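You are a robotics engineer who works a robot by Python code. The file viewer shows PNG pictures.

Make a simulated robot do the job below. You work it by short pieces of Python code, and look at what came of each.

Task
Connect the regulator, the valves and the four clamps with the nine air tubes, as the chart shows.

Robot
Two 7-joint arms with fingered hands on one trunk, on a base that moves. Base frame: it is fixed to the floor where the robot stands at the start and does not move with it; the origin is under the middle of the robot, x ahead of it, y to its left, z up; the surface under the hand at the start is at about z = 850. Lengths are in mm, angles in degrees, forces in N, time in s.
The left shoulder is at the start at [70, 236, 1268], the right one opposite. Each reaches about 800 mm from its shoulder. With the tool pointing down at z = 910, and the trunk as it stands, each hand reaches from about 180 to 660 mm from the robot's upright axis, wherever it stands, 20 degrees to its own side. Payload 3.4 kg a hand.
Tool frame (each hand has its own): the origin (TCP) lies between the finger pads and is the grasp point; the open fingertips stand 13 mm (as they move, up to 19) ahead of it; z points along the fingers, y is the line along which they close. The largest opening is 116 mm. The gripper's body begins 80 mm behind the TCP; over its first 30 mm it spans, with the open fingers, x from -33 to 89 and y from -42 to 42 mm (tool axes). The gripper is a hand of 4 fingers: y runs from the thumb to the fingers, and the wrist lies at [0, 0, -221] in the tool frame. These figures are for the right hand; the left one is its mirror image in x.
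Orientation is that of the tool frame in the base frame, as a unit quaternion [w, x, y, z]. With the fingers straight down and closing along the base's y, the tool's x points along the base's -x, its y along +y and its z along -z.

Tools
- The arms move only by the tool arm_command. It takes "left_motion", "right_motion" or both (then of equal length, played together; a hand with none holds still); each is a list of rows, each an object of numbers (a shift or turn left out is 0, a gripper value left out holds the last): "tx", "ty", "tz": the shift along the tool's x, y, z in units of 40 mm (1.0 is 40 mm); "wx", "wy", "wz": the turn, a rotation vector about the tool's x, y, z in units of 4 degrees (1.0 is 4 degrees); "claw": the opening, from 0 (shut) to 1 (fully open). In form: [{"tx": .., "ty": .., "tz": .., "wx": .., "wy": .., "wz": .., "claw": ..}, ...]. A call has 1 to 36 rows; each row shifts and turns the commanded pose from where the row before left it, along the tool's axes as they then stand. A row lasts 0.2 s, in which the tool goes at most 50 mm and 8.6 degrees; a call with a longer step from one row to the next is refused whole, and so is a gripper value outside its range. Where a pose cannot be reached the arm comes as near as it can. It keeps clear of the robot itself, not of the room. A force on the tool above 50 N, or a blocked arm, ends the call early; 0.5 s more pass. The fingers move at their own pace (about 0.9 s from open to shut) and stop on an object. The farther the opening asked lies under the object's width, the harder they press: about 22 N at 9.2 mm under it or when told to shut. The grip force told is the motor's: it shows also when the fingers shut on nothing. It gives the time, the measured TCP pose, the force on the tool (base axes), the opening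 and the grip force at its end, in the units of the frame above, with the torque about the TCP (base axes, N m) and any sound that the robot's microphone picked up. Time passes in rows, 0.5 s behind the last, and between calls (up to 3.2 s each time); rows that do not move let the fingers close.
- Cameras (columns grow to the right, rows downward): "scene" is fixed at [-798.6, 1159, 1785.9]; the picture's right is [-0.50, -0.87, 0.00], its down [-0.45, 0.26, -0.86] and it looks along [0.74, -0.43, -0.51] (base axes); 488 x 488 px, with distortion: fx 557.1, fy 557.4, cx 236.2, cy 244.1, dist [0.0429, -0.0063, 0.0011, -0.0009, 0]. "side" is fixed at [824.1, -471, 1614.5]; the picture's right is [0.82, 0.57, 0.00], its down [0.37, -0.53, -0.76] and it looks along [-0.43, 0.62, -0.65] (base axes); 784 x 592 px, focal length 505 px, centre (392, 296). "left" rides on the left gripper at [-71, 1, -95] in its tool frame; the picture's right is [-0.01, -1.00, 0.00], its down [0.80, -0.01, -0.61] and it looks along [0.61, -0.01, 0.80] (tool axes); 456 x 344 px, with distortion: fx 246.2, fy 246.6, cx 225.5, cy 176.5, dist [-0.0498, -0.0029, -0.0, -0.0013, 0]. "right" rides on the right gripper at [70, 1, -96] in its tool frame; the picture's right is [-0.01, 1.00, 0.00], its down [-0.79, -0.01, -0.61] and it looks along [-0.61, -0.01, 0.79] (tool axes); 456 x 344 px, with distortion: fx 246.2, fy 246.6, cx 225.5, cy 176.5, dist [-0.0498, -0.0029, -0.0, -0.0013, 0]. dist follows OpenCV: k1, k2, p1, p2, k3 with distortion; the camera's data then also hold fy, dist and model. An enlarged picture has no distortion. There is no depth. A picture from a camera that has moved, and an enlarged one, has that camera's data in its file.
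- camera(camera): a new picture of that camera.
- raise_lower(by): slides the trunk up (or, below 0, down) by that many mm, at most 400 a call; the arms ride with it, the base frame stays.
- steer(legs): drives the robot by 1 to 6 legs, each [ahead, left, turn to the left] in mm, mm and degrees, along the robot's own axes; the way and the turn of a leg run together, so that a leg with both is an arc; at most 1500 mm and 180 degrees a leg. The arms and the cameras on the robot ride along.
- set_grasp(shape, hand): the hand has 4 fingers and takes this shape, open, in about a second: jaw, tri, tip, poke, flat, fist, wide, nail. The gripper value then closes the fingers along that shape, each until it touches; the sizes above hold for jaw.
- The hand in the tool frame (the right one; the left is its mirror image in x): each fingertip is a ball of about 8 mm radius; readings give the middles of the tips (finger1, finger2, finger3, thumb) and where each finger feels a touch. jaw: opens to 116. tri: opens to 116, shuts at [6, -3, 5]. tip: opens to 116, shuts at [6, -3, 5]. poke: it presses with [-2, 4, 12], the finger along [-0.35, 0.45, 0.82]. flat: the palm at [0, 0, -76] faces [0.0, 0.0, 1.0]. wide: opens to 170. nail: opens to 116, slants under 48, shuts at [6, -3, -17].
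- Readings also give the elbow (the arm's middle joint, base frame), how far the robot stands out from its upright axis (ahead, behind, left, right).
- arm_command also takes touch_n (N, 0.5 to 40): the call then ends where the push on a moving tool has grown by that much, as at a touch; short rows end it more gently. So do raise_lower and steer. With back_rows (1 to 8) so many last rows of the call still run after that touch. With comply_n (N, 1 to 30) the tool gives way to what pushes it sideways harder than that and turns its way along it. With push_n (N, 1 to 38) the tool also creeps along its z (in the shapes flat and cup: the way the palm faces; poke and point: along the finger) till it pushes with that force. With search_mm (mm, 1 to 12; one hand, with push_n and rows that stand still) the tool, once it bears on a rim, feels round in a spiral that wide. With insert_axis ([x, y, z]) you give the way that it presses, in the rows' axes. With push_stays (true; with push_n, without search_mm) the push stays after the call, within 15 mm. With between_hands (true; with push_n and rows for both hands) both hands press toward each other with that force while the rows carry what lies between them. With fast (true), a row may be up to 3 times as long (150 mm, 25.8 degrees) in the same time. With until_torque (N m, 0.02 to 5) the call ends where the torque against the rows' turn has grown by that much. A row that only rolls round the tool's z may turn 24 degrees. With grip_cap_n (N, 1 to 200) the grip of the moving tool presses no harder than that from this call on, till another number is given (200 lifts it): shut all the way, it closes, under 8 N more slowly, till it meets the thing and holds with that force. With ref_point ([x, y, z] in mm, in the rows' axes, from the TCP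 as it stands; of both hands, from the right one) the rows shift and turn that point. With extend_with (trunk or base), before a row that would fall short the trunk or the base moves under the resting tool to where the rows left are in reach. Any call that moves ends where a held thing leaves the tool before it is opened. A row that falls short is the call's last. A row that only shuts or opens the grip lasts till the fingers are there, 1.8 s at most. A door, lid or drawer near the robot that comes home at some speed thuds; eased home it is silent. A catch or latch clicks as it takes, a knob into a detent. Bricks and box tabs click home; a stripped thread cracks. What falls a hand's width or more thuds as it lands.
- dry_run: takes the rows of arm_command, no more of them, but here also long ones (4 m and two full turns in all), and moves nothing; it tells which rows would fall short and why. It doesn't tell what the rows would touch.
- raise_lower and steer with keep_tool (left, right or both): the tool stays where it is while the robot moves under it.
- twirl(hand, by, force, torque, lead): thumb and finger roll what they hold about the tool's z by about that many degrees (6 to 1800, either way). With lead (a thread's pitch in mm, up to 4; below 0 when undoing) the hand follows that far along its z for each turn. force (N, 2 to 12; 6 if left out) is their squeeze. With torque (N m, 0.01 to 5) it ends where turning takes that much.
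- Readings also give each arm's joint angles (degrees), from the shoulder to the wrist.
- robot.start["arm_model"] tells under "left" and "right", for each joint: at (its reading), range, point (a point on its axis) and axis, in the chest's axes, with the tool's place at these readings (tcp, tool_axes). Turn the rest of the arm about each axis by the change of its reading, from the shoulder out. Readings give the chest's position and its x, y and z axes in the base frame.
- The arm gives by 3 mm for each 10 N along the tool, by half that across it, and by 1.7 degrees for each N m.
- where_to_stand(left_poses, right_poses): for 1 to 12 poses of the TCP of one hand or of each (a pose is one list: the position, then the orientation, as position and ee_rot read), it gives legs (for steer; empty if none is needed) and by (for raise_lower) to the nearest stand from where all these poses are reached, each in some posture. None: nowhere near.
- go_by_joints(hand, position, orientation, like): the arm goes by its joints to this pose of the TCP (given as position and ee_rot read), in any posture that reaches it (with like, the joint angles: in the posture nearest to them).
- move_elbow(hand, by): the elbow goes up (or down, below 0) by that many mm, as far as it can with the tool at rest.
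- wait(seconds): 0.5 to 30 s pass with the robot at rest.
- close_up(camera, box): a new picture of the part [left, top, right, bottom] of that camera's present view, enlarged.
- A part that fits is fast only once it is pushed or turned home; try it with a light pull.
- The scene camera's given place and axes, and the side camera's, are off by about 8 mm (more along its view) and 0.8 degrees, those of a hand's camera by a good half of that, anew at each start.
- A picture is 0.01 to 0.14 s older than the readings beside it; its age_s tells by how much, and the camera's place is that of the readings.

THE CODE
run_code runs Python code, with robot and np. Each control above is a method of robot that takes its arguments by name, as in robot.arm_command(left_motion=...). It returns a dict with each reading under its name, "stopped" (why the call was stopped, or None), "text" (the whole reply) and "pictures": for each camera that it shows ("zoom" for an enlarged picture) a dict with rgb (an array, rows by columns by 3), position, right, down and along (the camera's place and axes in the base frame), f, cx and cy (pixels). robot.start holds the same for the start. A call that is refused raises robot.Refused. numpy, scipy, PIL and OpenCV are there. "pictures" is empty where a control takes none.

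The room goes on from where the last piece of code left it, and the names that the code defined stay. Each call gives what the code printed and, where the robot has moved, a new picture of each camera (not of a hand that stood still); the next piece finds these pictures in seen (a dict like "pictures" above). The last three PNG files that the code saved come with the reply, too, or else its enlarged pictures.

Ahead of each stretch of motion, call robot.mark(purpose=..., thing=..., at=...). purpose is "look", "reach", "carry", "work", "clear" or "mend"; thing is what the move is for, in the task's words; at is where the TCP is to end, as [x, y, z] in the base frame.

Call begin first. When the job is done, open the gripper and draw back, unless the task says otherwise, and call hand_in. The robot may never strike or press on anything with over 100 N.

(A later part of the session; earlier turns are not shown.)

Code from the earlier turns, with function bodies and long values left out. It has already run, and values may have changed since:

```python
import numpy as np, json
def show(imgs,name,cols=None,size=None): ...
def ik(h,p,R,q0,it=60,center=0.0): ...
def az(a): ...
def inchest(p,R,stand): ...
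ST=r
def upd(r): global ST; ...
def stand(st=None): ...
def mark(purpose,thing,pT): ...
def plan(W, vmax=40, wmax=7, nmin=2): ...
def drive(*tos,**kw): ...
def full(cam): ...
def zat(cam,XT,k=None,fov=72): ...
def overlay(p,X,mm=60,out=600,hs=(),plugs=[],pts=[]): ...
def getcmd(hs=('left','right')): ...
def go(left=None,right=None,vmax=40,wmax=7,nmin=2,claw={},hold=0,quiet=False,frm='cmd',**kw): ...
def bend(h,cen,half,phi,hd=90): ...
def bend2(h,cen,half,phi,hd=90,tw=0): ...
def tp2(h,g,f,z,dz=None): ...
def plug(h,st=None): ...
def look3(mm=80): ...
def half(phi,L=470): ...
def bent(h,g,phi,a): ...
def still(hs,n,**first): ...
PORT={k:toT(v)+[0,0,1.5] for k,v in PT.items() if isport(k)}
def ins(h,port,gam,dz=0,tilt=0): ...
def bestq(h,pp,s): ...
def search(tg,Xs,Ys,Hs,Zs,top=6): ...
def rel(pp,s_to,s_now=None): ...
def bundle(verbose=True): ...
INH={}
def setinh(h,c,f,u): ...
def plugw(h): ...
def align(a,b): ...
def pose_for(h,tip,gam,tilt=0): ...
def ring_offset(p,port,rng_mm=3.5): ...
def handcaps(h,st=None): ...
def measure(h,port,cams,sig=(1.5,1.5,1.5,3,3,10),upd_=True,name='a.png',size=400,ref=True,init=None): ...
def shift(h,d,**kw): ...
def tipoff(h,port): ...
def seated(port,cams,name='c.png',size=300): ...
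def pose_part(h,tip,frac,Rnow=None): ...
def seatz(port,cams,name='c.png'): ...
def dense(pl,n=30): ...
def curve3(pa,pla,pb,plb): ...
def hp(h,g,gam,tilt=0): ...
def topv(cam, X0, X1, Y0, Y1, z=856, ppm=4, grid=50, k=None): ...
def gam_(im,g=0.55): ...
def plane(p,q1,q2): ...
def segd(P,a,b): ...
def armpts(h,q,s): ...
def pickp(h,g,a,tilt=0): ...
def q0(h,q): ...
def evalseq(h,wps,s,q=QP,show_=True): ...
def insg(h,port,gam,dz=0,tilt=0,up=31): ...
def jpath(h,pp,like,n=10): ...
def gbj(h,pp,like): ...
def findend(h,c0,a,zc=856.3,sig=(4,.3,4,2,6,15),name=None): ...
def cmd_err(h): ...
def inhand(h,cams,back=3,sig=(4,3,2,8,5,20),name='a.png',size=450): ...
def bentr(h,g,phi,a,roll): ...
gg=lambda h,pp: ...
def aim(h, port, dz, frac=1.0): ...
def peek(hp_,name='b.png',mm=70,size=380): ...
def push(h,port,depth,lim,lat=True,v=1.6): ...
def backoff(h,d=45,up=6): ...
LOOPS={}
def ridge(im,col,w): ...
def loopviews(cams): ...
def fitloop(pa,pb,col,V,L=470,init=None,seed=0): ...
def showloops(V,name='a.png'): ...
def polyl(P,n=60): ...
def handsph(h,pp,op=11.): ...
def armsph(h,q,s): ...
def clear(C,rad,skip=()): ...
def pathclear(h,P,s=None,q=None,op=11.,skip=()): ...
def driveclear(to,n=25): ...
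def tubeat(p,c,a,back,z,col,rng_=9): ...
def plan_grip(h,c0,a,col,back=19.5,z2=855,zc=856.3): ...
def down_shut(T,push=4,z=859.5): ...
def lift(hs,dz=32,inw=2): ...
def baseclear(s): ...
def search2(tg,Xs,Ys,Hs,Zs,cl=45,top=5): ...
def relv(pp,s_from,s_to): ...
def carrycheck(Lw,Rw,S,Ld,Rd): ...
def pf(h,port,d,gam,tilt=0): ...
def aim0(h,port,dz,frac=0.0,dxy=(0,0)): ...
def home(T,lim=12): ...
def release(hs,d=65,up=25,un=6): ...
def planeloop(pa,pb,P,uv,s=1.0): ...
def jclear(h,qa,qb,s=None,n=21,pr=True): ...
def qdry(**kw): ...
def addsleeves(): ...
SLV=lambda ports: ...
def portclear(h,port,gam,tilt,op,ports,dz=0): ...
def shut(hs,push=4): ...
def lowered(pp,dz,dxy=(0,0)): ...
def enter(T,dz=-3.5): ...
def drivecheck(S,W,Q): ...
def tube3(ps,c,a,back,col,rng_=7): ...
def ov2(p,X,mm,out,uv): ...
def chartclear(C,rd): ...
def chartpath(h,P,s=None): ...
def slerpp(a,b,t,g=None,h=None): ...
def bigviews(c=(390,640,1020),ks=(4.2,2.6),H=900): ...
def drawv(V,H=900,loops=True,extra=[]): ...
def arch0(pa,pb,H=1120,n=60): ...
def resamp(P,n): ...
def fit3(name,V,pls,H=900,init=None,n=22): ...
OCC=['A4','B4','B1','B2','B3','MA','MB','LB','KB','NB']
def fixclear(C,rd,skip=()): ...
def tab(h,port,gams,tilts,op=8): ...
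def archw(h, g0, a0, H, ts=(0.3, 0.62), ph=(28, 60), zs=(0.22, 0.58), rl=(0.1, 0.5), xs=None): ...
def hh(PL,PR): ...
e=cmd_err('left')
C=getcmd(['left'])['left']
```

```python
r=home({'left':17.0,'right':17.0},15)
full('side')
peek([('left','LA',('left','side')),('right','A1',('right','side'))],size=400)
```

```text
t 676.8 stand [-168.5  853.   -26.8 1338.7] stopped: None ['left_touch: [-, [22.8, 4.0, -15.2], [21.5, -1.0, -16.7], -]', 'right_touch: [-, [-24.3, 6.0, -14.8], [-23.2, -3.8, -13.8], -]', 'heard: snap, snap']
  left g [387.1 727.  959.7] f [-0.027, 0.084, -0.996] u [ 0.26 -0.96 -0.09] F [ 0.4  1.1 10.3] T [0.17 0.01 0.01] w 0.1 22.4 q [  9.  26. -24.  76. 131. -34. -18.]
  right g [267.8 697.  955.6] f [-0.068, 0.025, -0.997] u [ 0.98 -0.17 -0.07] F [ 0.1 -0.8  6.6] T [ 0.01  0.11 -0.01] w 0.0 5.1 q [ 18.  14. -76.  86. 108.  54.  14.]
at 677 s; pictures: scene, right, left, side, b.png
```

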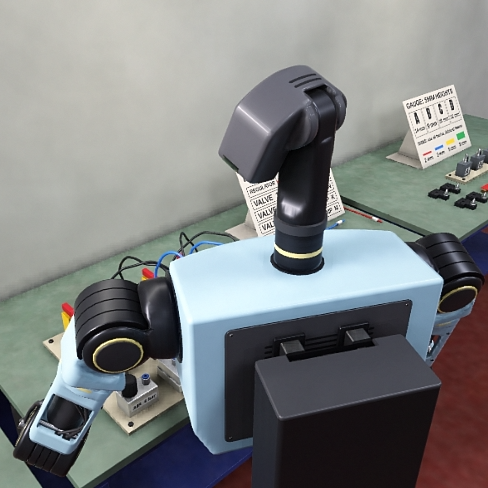

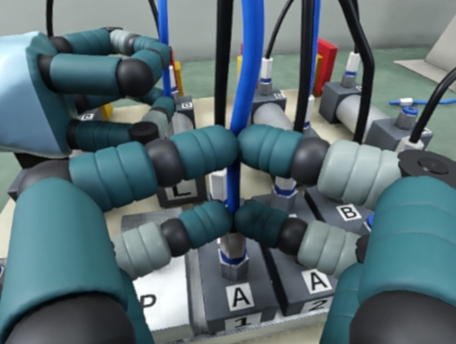

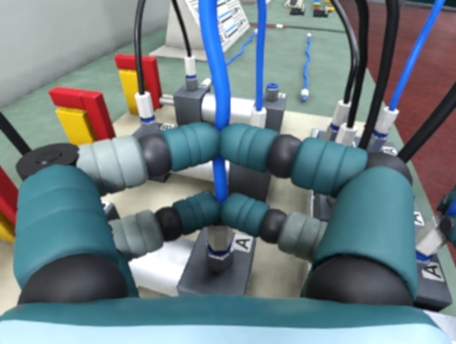

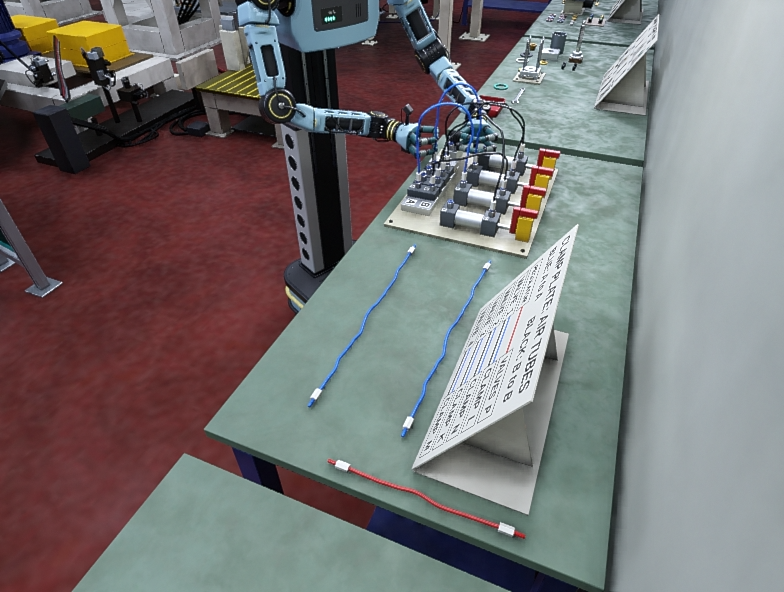

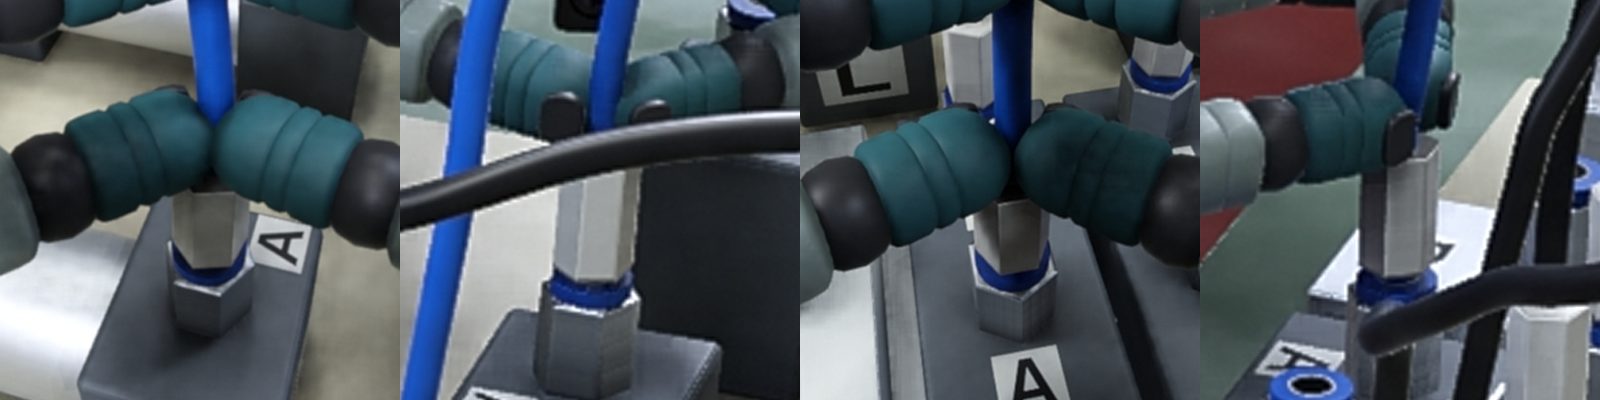

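```python
home({'left':3.0,'right':5.5})
OCC+=['A1','LA']
LOOPS['A1LA']=arch0('A1','LA',1140)
print(cmd_err('left'),cmd_err('right'))
PK=(-130,100,0)
preL=pickp('left',(338,315.5,888),90); preR=pickp('right',(337,-137.5,888),-90)
TL=pickp('left',(175,330,1010),90); TR=pickp('right',(225,-140,985),-90)
CL=getcmd(['left'])['left']; CR=getcmd(['right'])['right']
CL=(CL[0]+[0,0,7],CL[1]); CR=(CR[0]+[0,0,7],CR[1])
L1=(CL[0]+az(105)*40+[0,0,10],CL[1]); L2=slerpp(CL,rel(TL,PK),.25,(345,835,1010),'left')
R1=(CR[0]+az(170)*35+[0,0,6],CR[1]); R2=slerpp(CR,rel(TR,PK),.25,(170,670,990),'right')
Lw=[L1,L2,rel(TL,PK)]; Rw=[R1,R2,rel(TR,PK)]
print(gg('left',Lw[-1]),gg('right',Rw[-1]))
print(qdry(left=Lw+[rel(preL,PK)],right=Rw+[rel(preR,PK)]))
Q={}
for h,W,C0 in (('left',Lw,CL),('right',Rw,CR)):
    P=plan({h:[C0]+W},25,5)[h]; Q[h]=pathclear(h,P,op=11,skip=('A1LA',)); print([clear(*handsph(h,p,11))[0] for p in P],[fixclear(*handsph(h,p,11))[0] for p in P])
drivecheck(PK,{'left':Lw[-1],'right':Rw[-1]},Q)
```

```text
t 678.1 stand [-168.5  853.   -26.8 1338.3] stopped: None ['left_touch: [-, [22.4, 4.0, -14.4], [21.9, -1.6, -14.9], -]', 'right_touch: [-, [-23.3, 6.3, -14.1], [-22.9, -4.2, -15.0], -]']
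  left g [387.3 728.2 958.2] f [-0.02, 0.085, -0.996] u [ 0.26 -0.96 -0.09] F [ 1.1 -0.1 14.4] T [ 0.21  0.07 -0.02] w 0.1 22.3 q [ 10.  26. -24.  75. 131. -35. -19.]
  right g [268.3 696.9 953.7] f [-0.068, 0.027, -0.997] u [ 0.98 -0.17 -0.07] F [ 0.4 -1.1 16.3] T [ 0.02  0.26 -0.01] w 0.0 4.6 q [ 18.  14. -76.  85. 107.  54.  14.]
[ 0.27 -1.81 -6.49] [ 1.28  0.39 -6.85]
[ 207.5   920.71 1010.  ] [ 40.12 478.68 985.  ]
 8: joint 5 at its end (1 is at the shoulder); short by 6.0 mm and 2.0
left hand (27, 'B1LB', [303.0, 699.0, 994.0], 5, 0) arm (138, 'B3KB', [477.0, 815.0, 1036.0], 13, 0) q [ 21.  62. -46. 136.  56. -94.  61.]
[8, 9, 20, 37, 39, 43, 51, 59, 67, 75, 83, 92, 100, 108, 116, 125, 133, 140, 142, 145, 148, 151, 150, 150] [4, 8, 20, 31, 47, 54, 56, 59, 60, 61, 61, 62, 63, 64, 66, 67, 71, 71, 71, 71, 71, 72, 72, 72]
right hand (22, 'B1LB', [301.0, 699.0, 1002.0], 18, 0) arm (187, 'B1LB', [295.0, 699.0, 1025.0], 13, 0) q [-51. 147.  -1. 123. 164.  -7. -10.]
[7, 10, 23, 37, 47, 56, 64, 72, 81, 91, 100, 109, 110, 111, 113, 114, 116, 118, 121, 124, 128, 132, 138, 143, 150, 155, 157] [5, 8, 21, 38, 51, 63, 74, 85, 97, 108, 117, 125, 134, 143, 146, 148, 150, 152, 155, 157, 159, 160, 162, 164, 167, 169, 170]
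 drive left (38, 'A1LA', [275.0, 698.0, 1034.0], 32, 0.33) [[199.0, 904.0], [176.0, 807.0], [160.0, 708.0], [152.0, 609.0], [152.0, 509.0], [160.0, 410.0], [175.0, 311.0]]
 drive right (157, 'A4MA', [268.0, 554.0, 1024.0], 32, 0.0) [[49.0, 496.0], [58.0, 388.0], [75.0, 282.0], [101.0, 177.0], [134.0, 75.0], [176.0, -25.0], [225.0, -121.0]]
 base 107
at 678 s; pictures: scene, left, side
```

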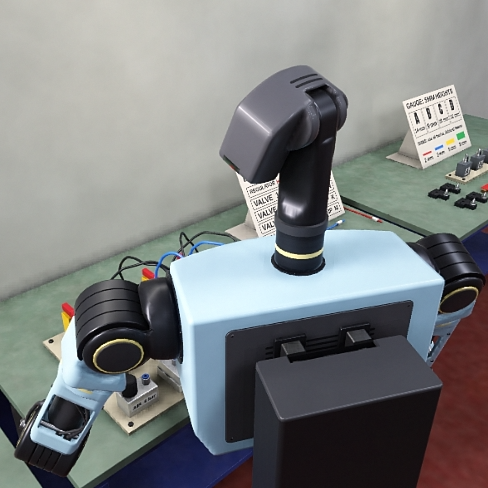

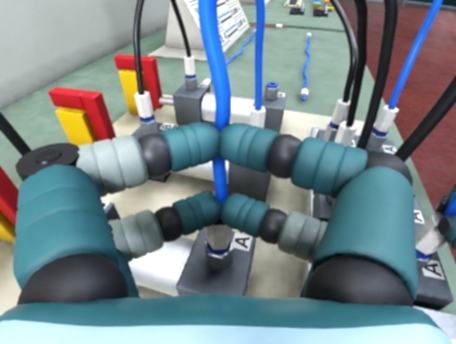

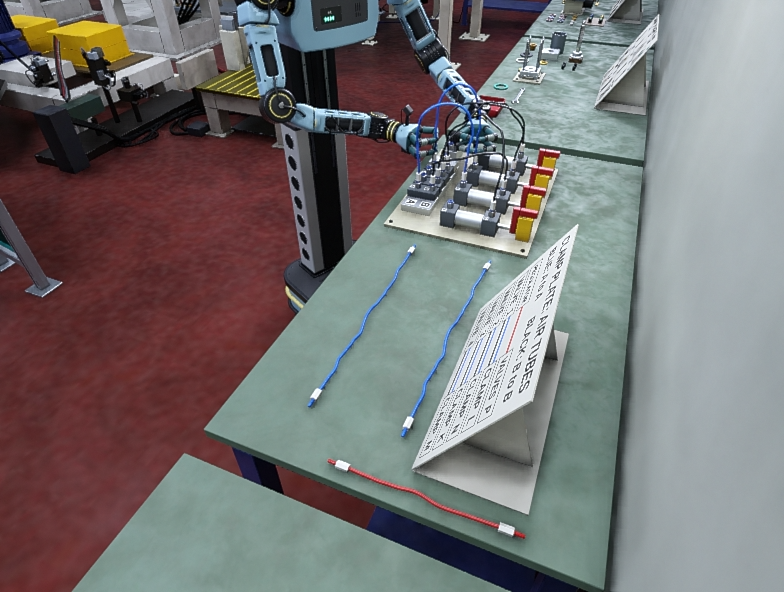

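```python
TRr=rel(TR,PK); TLr=rel(TL,PK)
res=[]
for nm,mid in (('a',[hp('right',(190,670,990),200,5),bentr('right',(110,560,990),55,235,0)]),
               ('b',[hp('right',(195,680,985),185,0),hp('right',(140,600,985),225,10)]),
               ('c',[hp('right',(195,690,985),175,15),hp('right',(130,600,985),200,45)]),
               ('d',[hp('right',(195,690,985),180,0),hp('right',(130,580,985),210,0)]),
               ('e',[hp('right',(195,690,985),172,25),hp('right',(130,600,985),185,65)])):
    Rw=[R1]+mid+[TRr]; Lw=[L1,L2,slerpp(L2,TLr,.5),TLr]
    print(nm,qdry(left=Lw+[rel(preL,PK)],right=Rw+[rel(preR,PK)]))
    P=plan({'right':[CR]+Rw},25,5)['right']; pathclear('right',P,op=11,skip=('A1LA',)); res.append(Rw)
```

```text
a ok
right hand (22, 'B1LB', [301.0, 699.0, 1002.0], 18, 0) arm (187, 'B1LB', [295.0, 699.0, 1025.0], 13, 0) q [ 40.  61. -65. 124.  60. -86.  58.]
b  17: joint 3, 7 at its end (1 is at the shoulder); short by 14.0 mm an
right hand (22, 'B1LB', [301.0, 699.0, 1002.0], 18, 0) arm (187, 'B1LB', [295.0, 699.0, 1025.0], 13, 0) q [ 104.   56. -147.   99.  -45.   42.  172.]
c  11: joint 3, 5 at its end (1 is at the shoulder); short by 18.0 mm an
right hand (22, 'B1LB', [301.0, 699.0, 1002.0], 18, 0) arm (187, 'B1LB', [295.0, 699.0, 1025.0], 13, 0) q [-51. 147.  -1. 123. 164.  -7. -10.]
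d  17: joint 3, 7 at its end (1 is at the shoulder); short by 5.0 mm and
right hand (22, 'B1LB', [301.0, 699.0, 1002.0], 18, 0) arm (187, 'B1LB', [295.0, 699.0, 1025.0], 13, 0) q [ 104.   56. -147.   99.  -45.   42.  172.]
e  8: joint 5 at its end (1 is at the shoulder); short by 6.0 mm and 3.0
right hand (22, 'B1LB', [301.0, 699.0, 1002.0], 18, 0) arm (185, 'A4MA', [278.0, 552.0, 1109.0], 13, 18) q [  -8.   -5.  -10.  125.  164.  115. -172.]
at 678 s; pictures: scene, side
```

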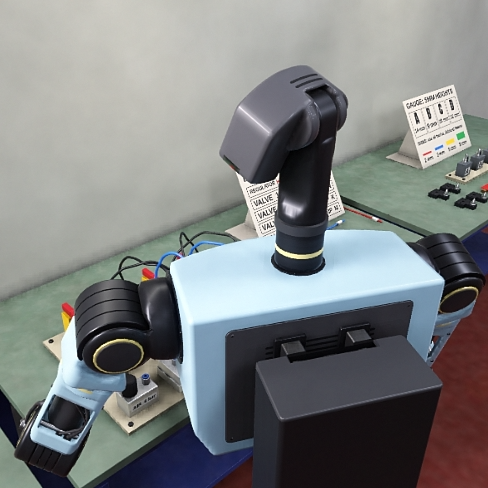

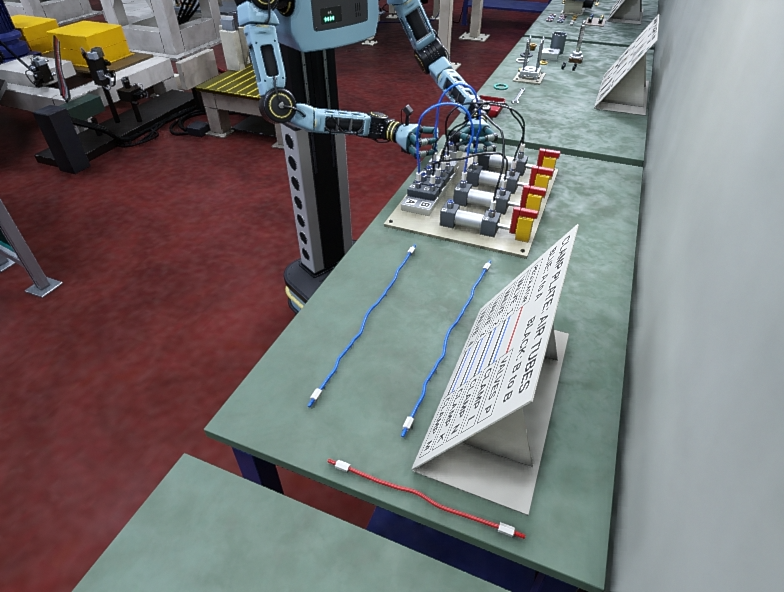

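```python
Rw=res[0]; Lw=[L1,L2,slerpp(L2,TLr,.5),TLr]
PP=plan({'left':[CL]+Lw,'right':[CR]+Rw},32,7); ok=True
for h in PP:
    a=[clear(*handsph(h,p,11))[0] for p in PP[h]]; b=[fixclear(*handsph(h,p,11))[0] for p in PP[h]]; print(a,b); ok&=min(a+b)>2
if ok:
    mark('clear','blue tube in valve 1 A and clamp L A',Lw[-1][0])
    go(left=[CL],right=[CR],vmax=4,quiet=True)
    upd(robot.arm_command(**still(['left','right'],1,claw=0.2)))
    r=go(left=Lw,right=Rw,vmax=32,wmax=7)
    full('side')
    t=seatz('A1',('side',))+seatz('LA',('side',))
    show(t,'a.png')
```

```text
[8, 10, 26, 39, 41, 48, 56, 65, 73, 82, 90, 98, 107, 115, 123, 127, 130, 133, 137, 141, 146, 148, 149, 150] [4, 9, 22, 41, 53, 55, 58, 60, 60, 59, 57, 57, 56, 56, 57, 59, 61, 61, 62, 63, 66, 69, 72, 72]
[7, 10, 25, 39, 50, 59, 69, 80, 79, 79, 81, 84, 90, 95, 102, 110, 118, 126, 133, 140, 146, 152, 156, 157] [5, 9, 24, 39, 52, 63, 75, 87, 91, 95, 102, 109, 118, 126, 134, 141, 147, 152, 157, 161, 165, 168, 169, 170]
t 685.6 stand [-168.5  853.   -26.8 1341.6] stopped: None ['right hand out of reach, approached as far as the arm can: row 15 (row 15: joint 3, 7 at its end (1 is at the shoulder); short by 4.0 mm and 2.0 degrees)']
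  left g [ 264.6  888.5 1009.8] f [0.279, 0.857, -0.434] u [-0.   -0.45 -0.89] F [ 0.4  0.2 -0.4] T [ 0.    0.02 -0.02] w 23.1 0.1 q [ 19.  77. -44. 129.  72. -54.  56.]
  right g [ 99.6 545.2 991. ] f [-0.369, -0.566, -0.737] u [ 0.42  0.61 -0.68] F [ 0.3  0.  -0.7] T [ 0.01 -0.03 -0.02] w 23.9 0.1 q [ 104.   61. -146.  116.  -25.   18.  172.]
A1 seated centre [-0.2 -0.1 13.2] [-0.03 -0.05 -1.  ]
LA seated centre [ 0.1 -0.  13. ] [ 0.03 -0.02 -1.  ]
at 686 s; pictures: scene, right, left, side, a.png
```

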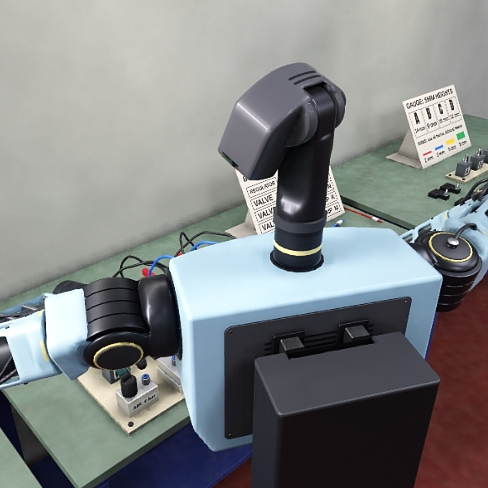

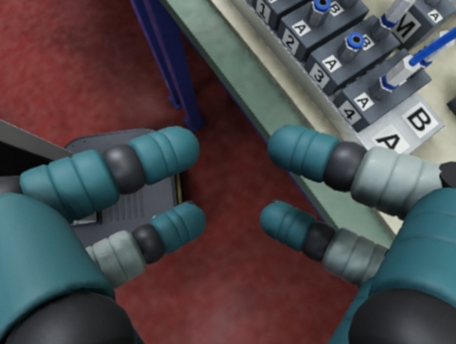

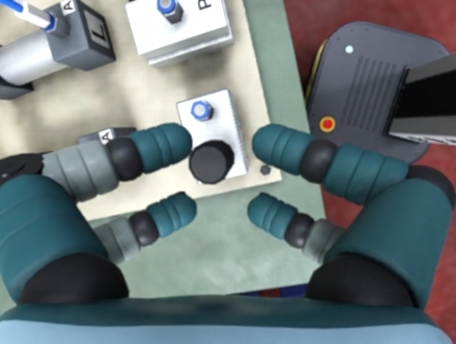

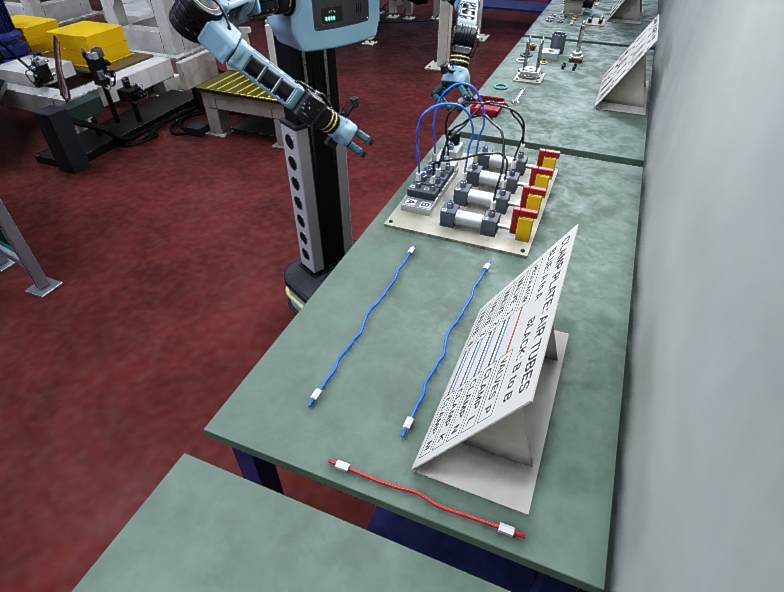

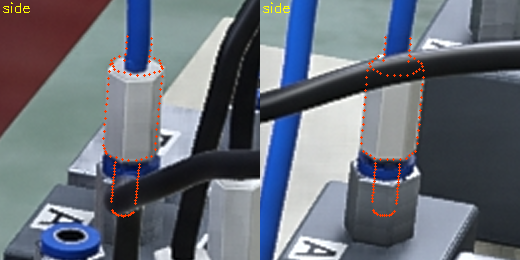

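```python
t=[]
for port in ('A1','LA','A4','MA','NB','LB'):
    p=zat('side',PORT[port]+[0,0,8],fov=60); t.append(overlay(p,PORT[port]+[0,0,8],45,400))
show(t,'a.png',cols=3)
```

```text
at 686 s; pictures: a.png
```

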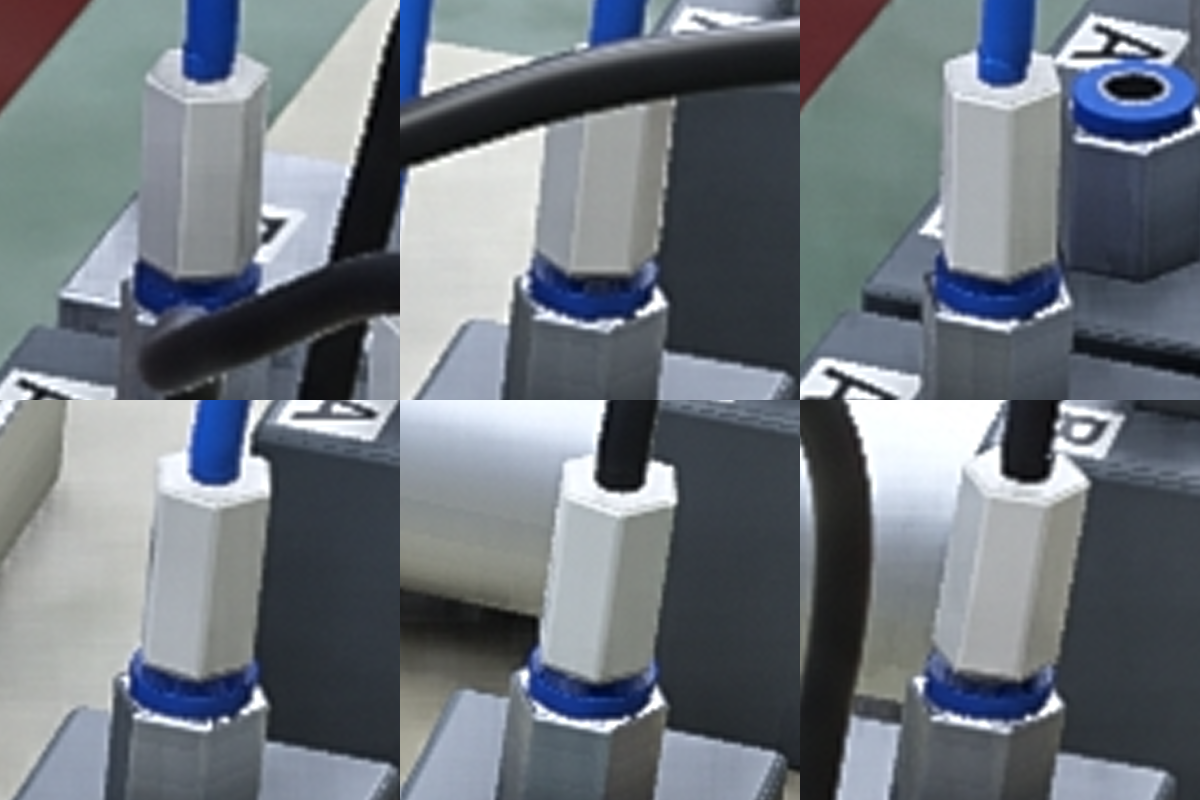

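```python
like=np.array([40,61,-65,124,60,-86,58.])
q1,e,_=ik('right',*inchest(*TRr,stand()),like,it=60,center=1); print(q1.round(),e)
jclear('right',np.array(ST['right_joint angles']),q1)
print(qdry(left=[TLr,rel(preL,PK)]))
```

```text
[ 44.  62. -70. 123.  61. -83.  59.] 0.02707784873534003
   0.0 [108. 563. 996.] [ 0.42  0.61 -0.67]
   0.2 [ 183.  557. 1021.] [ 0.69  0.44 -0.57]
   0.4 [ 213.  523. 1022.] [ 0.78  0.19 -0.6 ]
   0.6 [ 194.  491. 1000.] [ 0.66 -0.02 -0.75]
   0.8 [134. 482. 974.] [ 0.38 -0.08 -0.92]
   1.0 [ 49. 496. 969.] [ 0.  0. -1.]
joint path (48, 'A4MA', [268.0, 550.0, 1055.0], 27, np.float64(0.35)) lowest over table 1000
ok
at 686 s; pictures: scene, side
```

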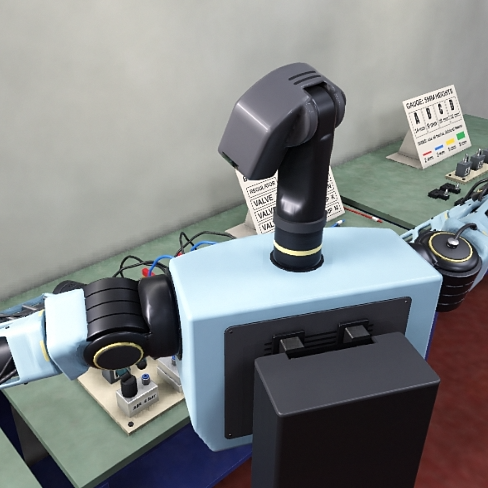

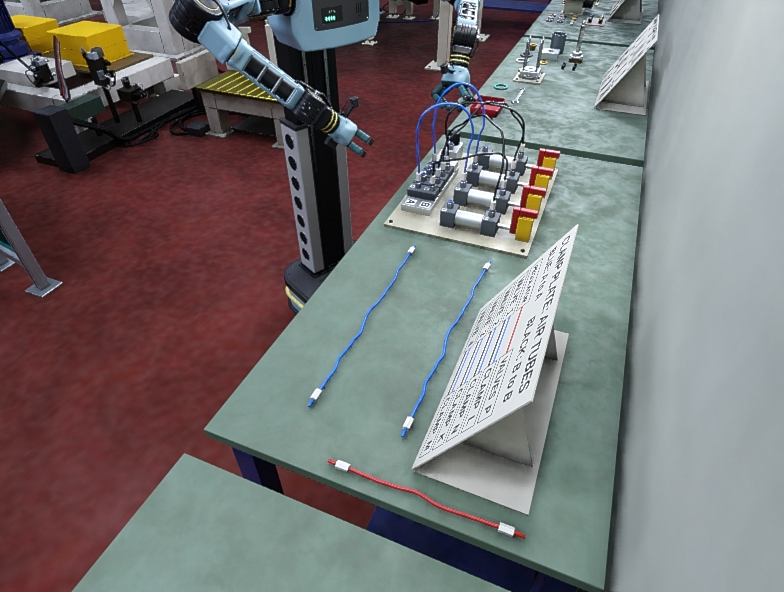

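```python
mark('reach','blue tube for valve 3 A and clamp K A',preL[0])
go(left=[TLr],vmax=32,wmax=7)
driveclear(PK)
```

```text
t 687.6 stand [-168.5  853.   -26.8 1341.6] stopped: None []
  left g [ 207.8  919.8 1010.8] f [0.452, 0.892, -0.001] u [ 0. -0. -1.] F [-0.3 -0.1 -1. ] T [ 0.01  0.02 -0.02] w 23.1 0.0 q [ 27.  64. -54. 137.  57. -92.  64.]
drive left (37, 'A1LA', [275.0, 698.0, 1034.0], 32, np.float64(0.33))
drive right (107, 'A4MA', [268.0, 551.0, 1045.0], 32, np.float64(0.0))
at 688 s; pictures: scene, left, side
```

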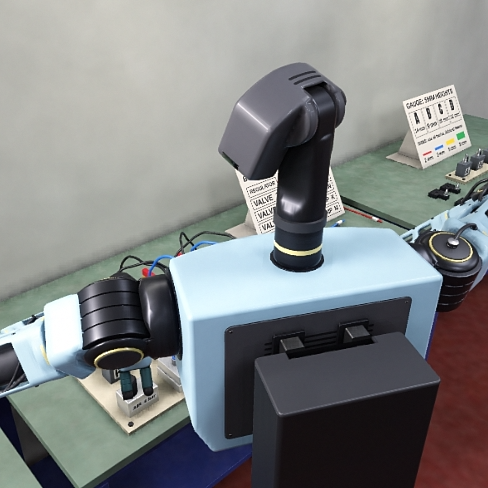

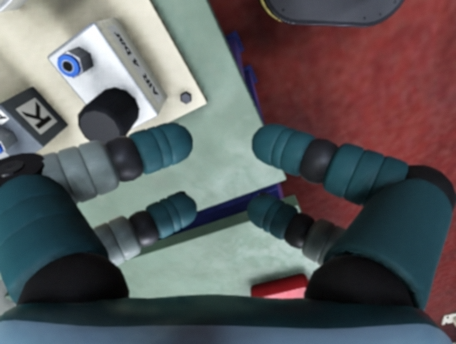

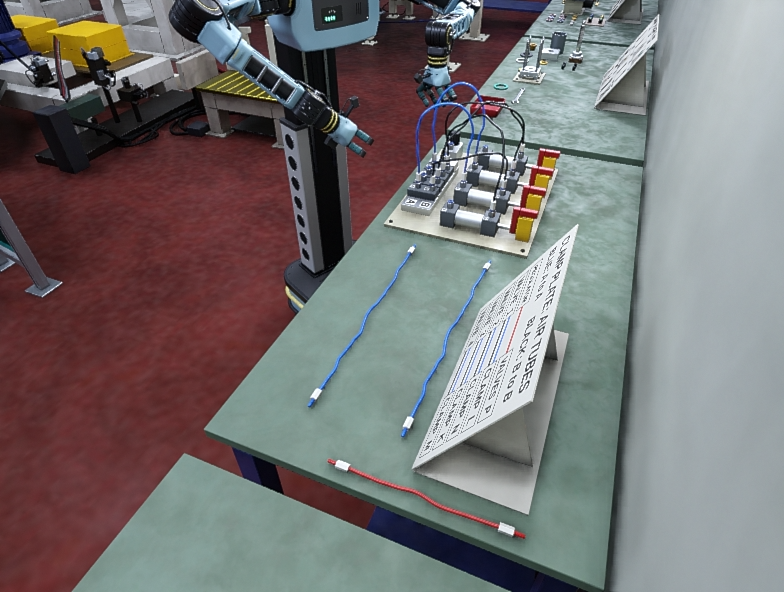

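```python
drive(PK)
midR=pickp('right',(320,-137.5,945),-90)
q1,e,_=ik('right',*inchest(*midR,stand()),like,it=60,center=1); print(q1.round(),e)
jclear('right',np.array(ST['right_joint angles']),q1)
```

```text
t 692.0 stand [-132.3   95.3   -0.6 1340.7] stopped: None []
  left g [ 173.9  322.7 1011.3] f [0.013, 1.0, -0.0] u [ 0. -0. -1.] F [-0.5  0.1 -0.5] T [-0.02  0.01 -0.04] w 23.1 0.0 q [ 27.  64. -54. 137.  57. -92.  64.]
  right g [243.8 -61.6 990.2] f [-0.082, -0.672, -0.736] u [ 0.1   0.73 -0.68] F [-0.4 -0.4  0.1] T [ 0.02 -0.    0.  ] w 23.9 0.1 q [ 104.   61. -146.  116.  -25.   18.  172.]
[ 50.  45. -72.  95.  61. -81.  47.] 0.018548373745971857
   0.0 [244. -44. 994.] [ 0.11  0.73 -0.68]
   0.2 [ 347.  -28. 1014.] [ 0.45  0.67 -0.59]
   0.4 [ 418.  -48. 1018.] [ 0.67  0.44 -0.59]
   0.6 [437. -86. 993.] [ 0.67  0.17 -0.72]
   0.8 [ 400. -115.  954.] [ 0.43 -0.   -0.9 ]
   1.0 [ 320. -119.  929.] [ 0.  0. -1.]
joint path (469, 'B4MB', [406.0, 454.0, 1063.0], 18, np.float64(0.25)) lowest over table 938
at 692 s; pictures: scene, right, left, side
```

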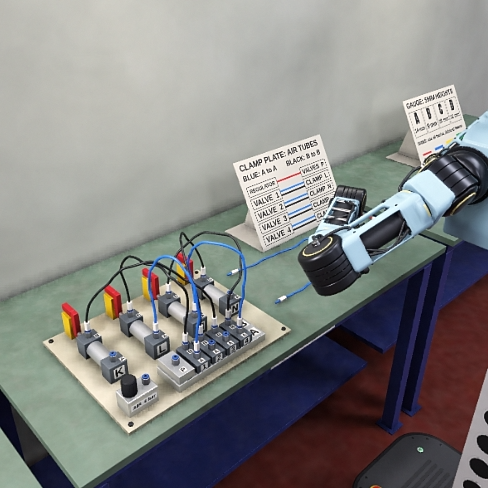

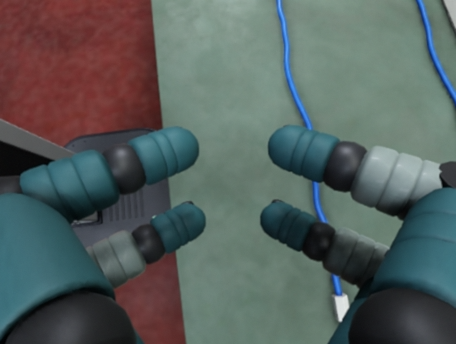

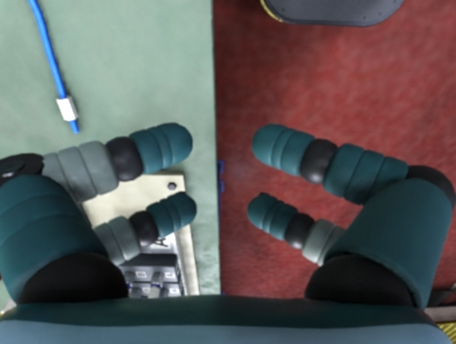

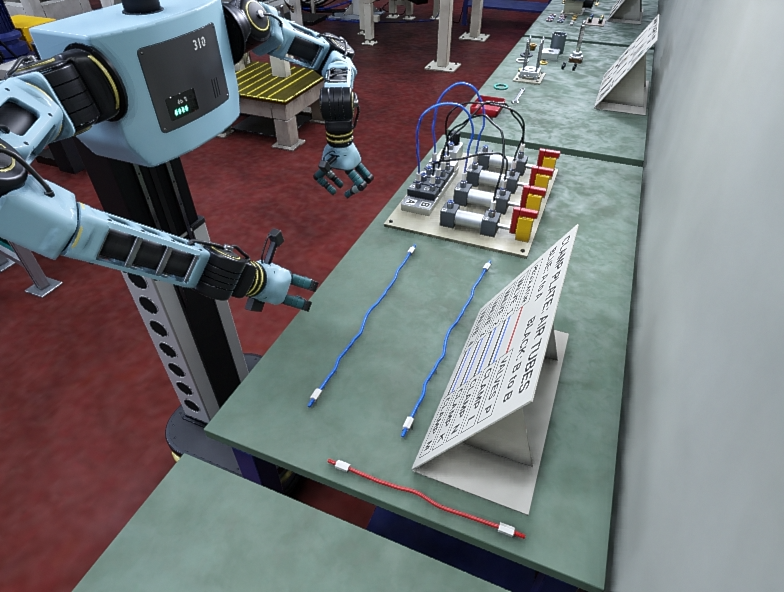

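```python
gbj('right',midR,q1)
r=go(left=[pickp('left',(290,317,935),90),preL],right=[preR],vmax=32)
gL,aL,t1=plan_grip('left',(338,335),90,'blue',z2=853.5)
gR,aR,t2=plan_grip('right',(337,-158),-90,'blue',z2=853.5)
show([t1,t2],'c.png')
V=bigviews(); drawv(V)
```

```text
t 694.3 stand [-132.4   95.3   -0.6 1340.9] stopped: None []
  right g [ 320.  -138.1  944.2] f [0.006, -1.0, 0.001] u [ 0.01 -0.   -1.  ] F [-0.3 -0.   0.1] T [ 0.   -0.04 -0.01] w 23.9 0.0 q [ 48.  46. -70.  97.  61. -81.  47.]
t 696.9 stand [-132.4   95.3   -0.6 1340.5] stopped: None []
  left g [337.1 315.9 887.2] f [-0.0, 1.0, 0.001] u [-0.01  0.   -1.  ] F [-0.1  0.1 -0.5] T [-0.   -0.05 -0.01] w 23.1 0.1 q [ 37.  36. -60.  84.  50. -81.  40.]
  right g [ 336.9 -136.4  886.3] f [-0.002, -1.0, 0.002] u [ 0. -0. -1.] F [ 0.7 -0.1  0. ] T [ 0.    0.   -0.01] w 23.9 0.1 q [ 46.  40. -72.  83.  58. -75.  42.]
left sleeve [337.7 334.1 856.4] az 89.5 fz 0.02
  grip [337.6 314.6 856.4] [336.8 276.6 853.5] az 88.8 0.97
right sleeve [ 338.7 -162.   856.4] az -90.1 fz 0.02
  grip [ 338.7 -142.5  856.4] [ 339.7 -104.5  853.5] az 268.5 0.97
side scale 1.5202702702702702 (900, 1192, 3)
scene scale 1.8442622950819672 (900, 900, 3)
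at 697 s; pictures: scene, right, left, side, c.png, a.png, b.png
```

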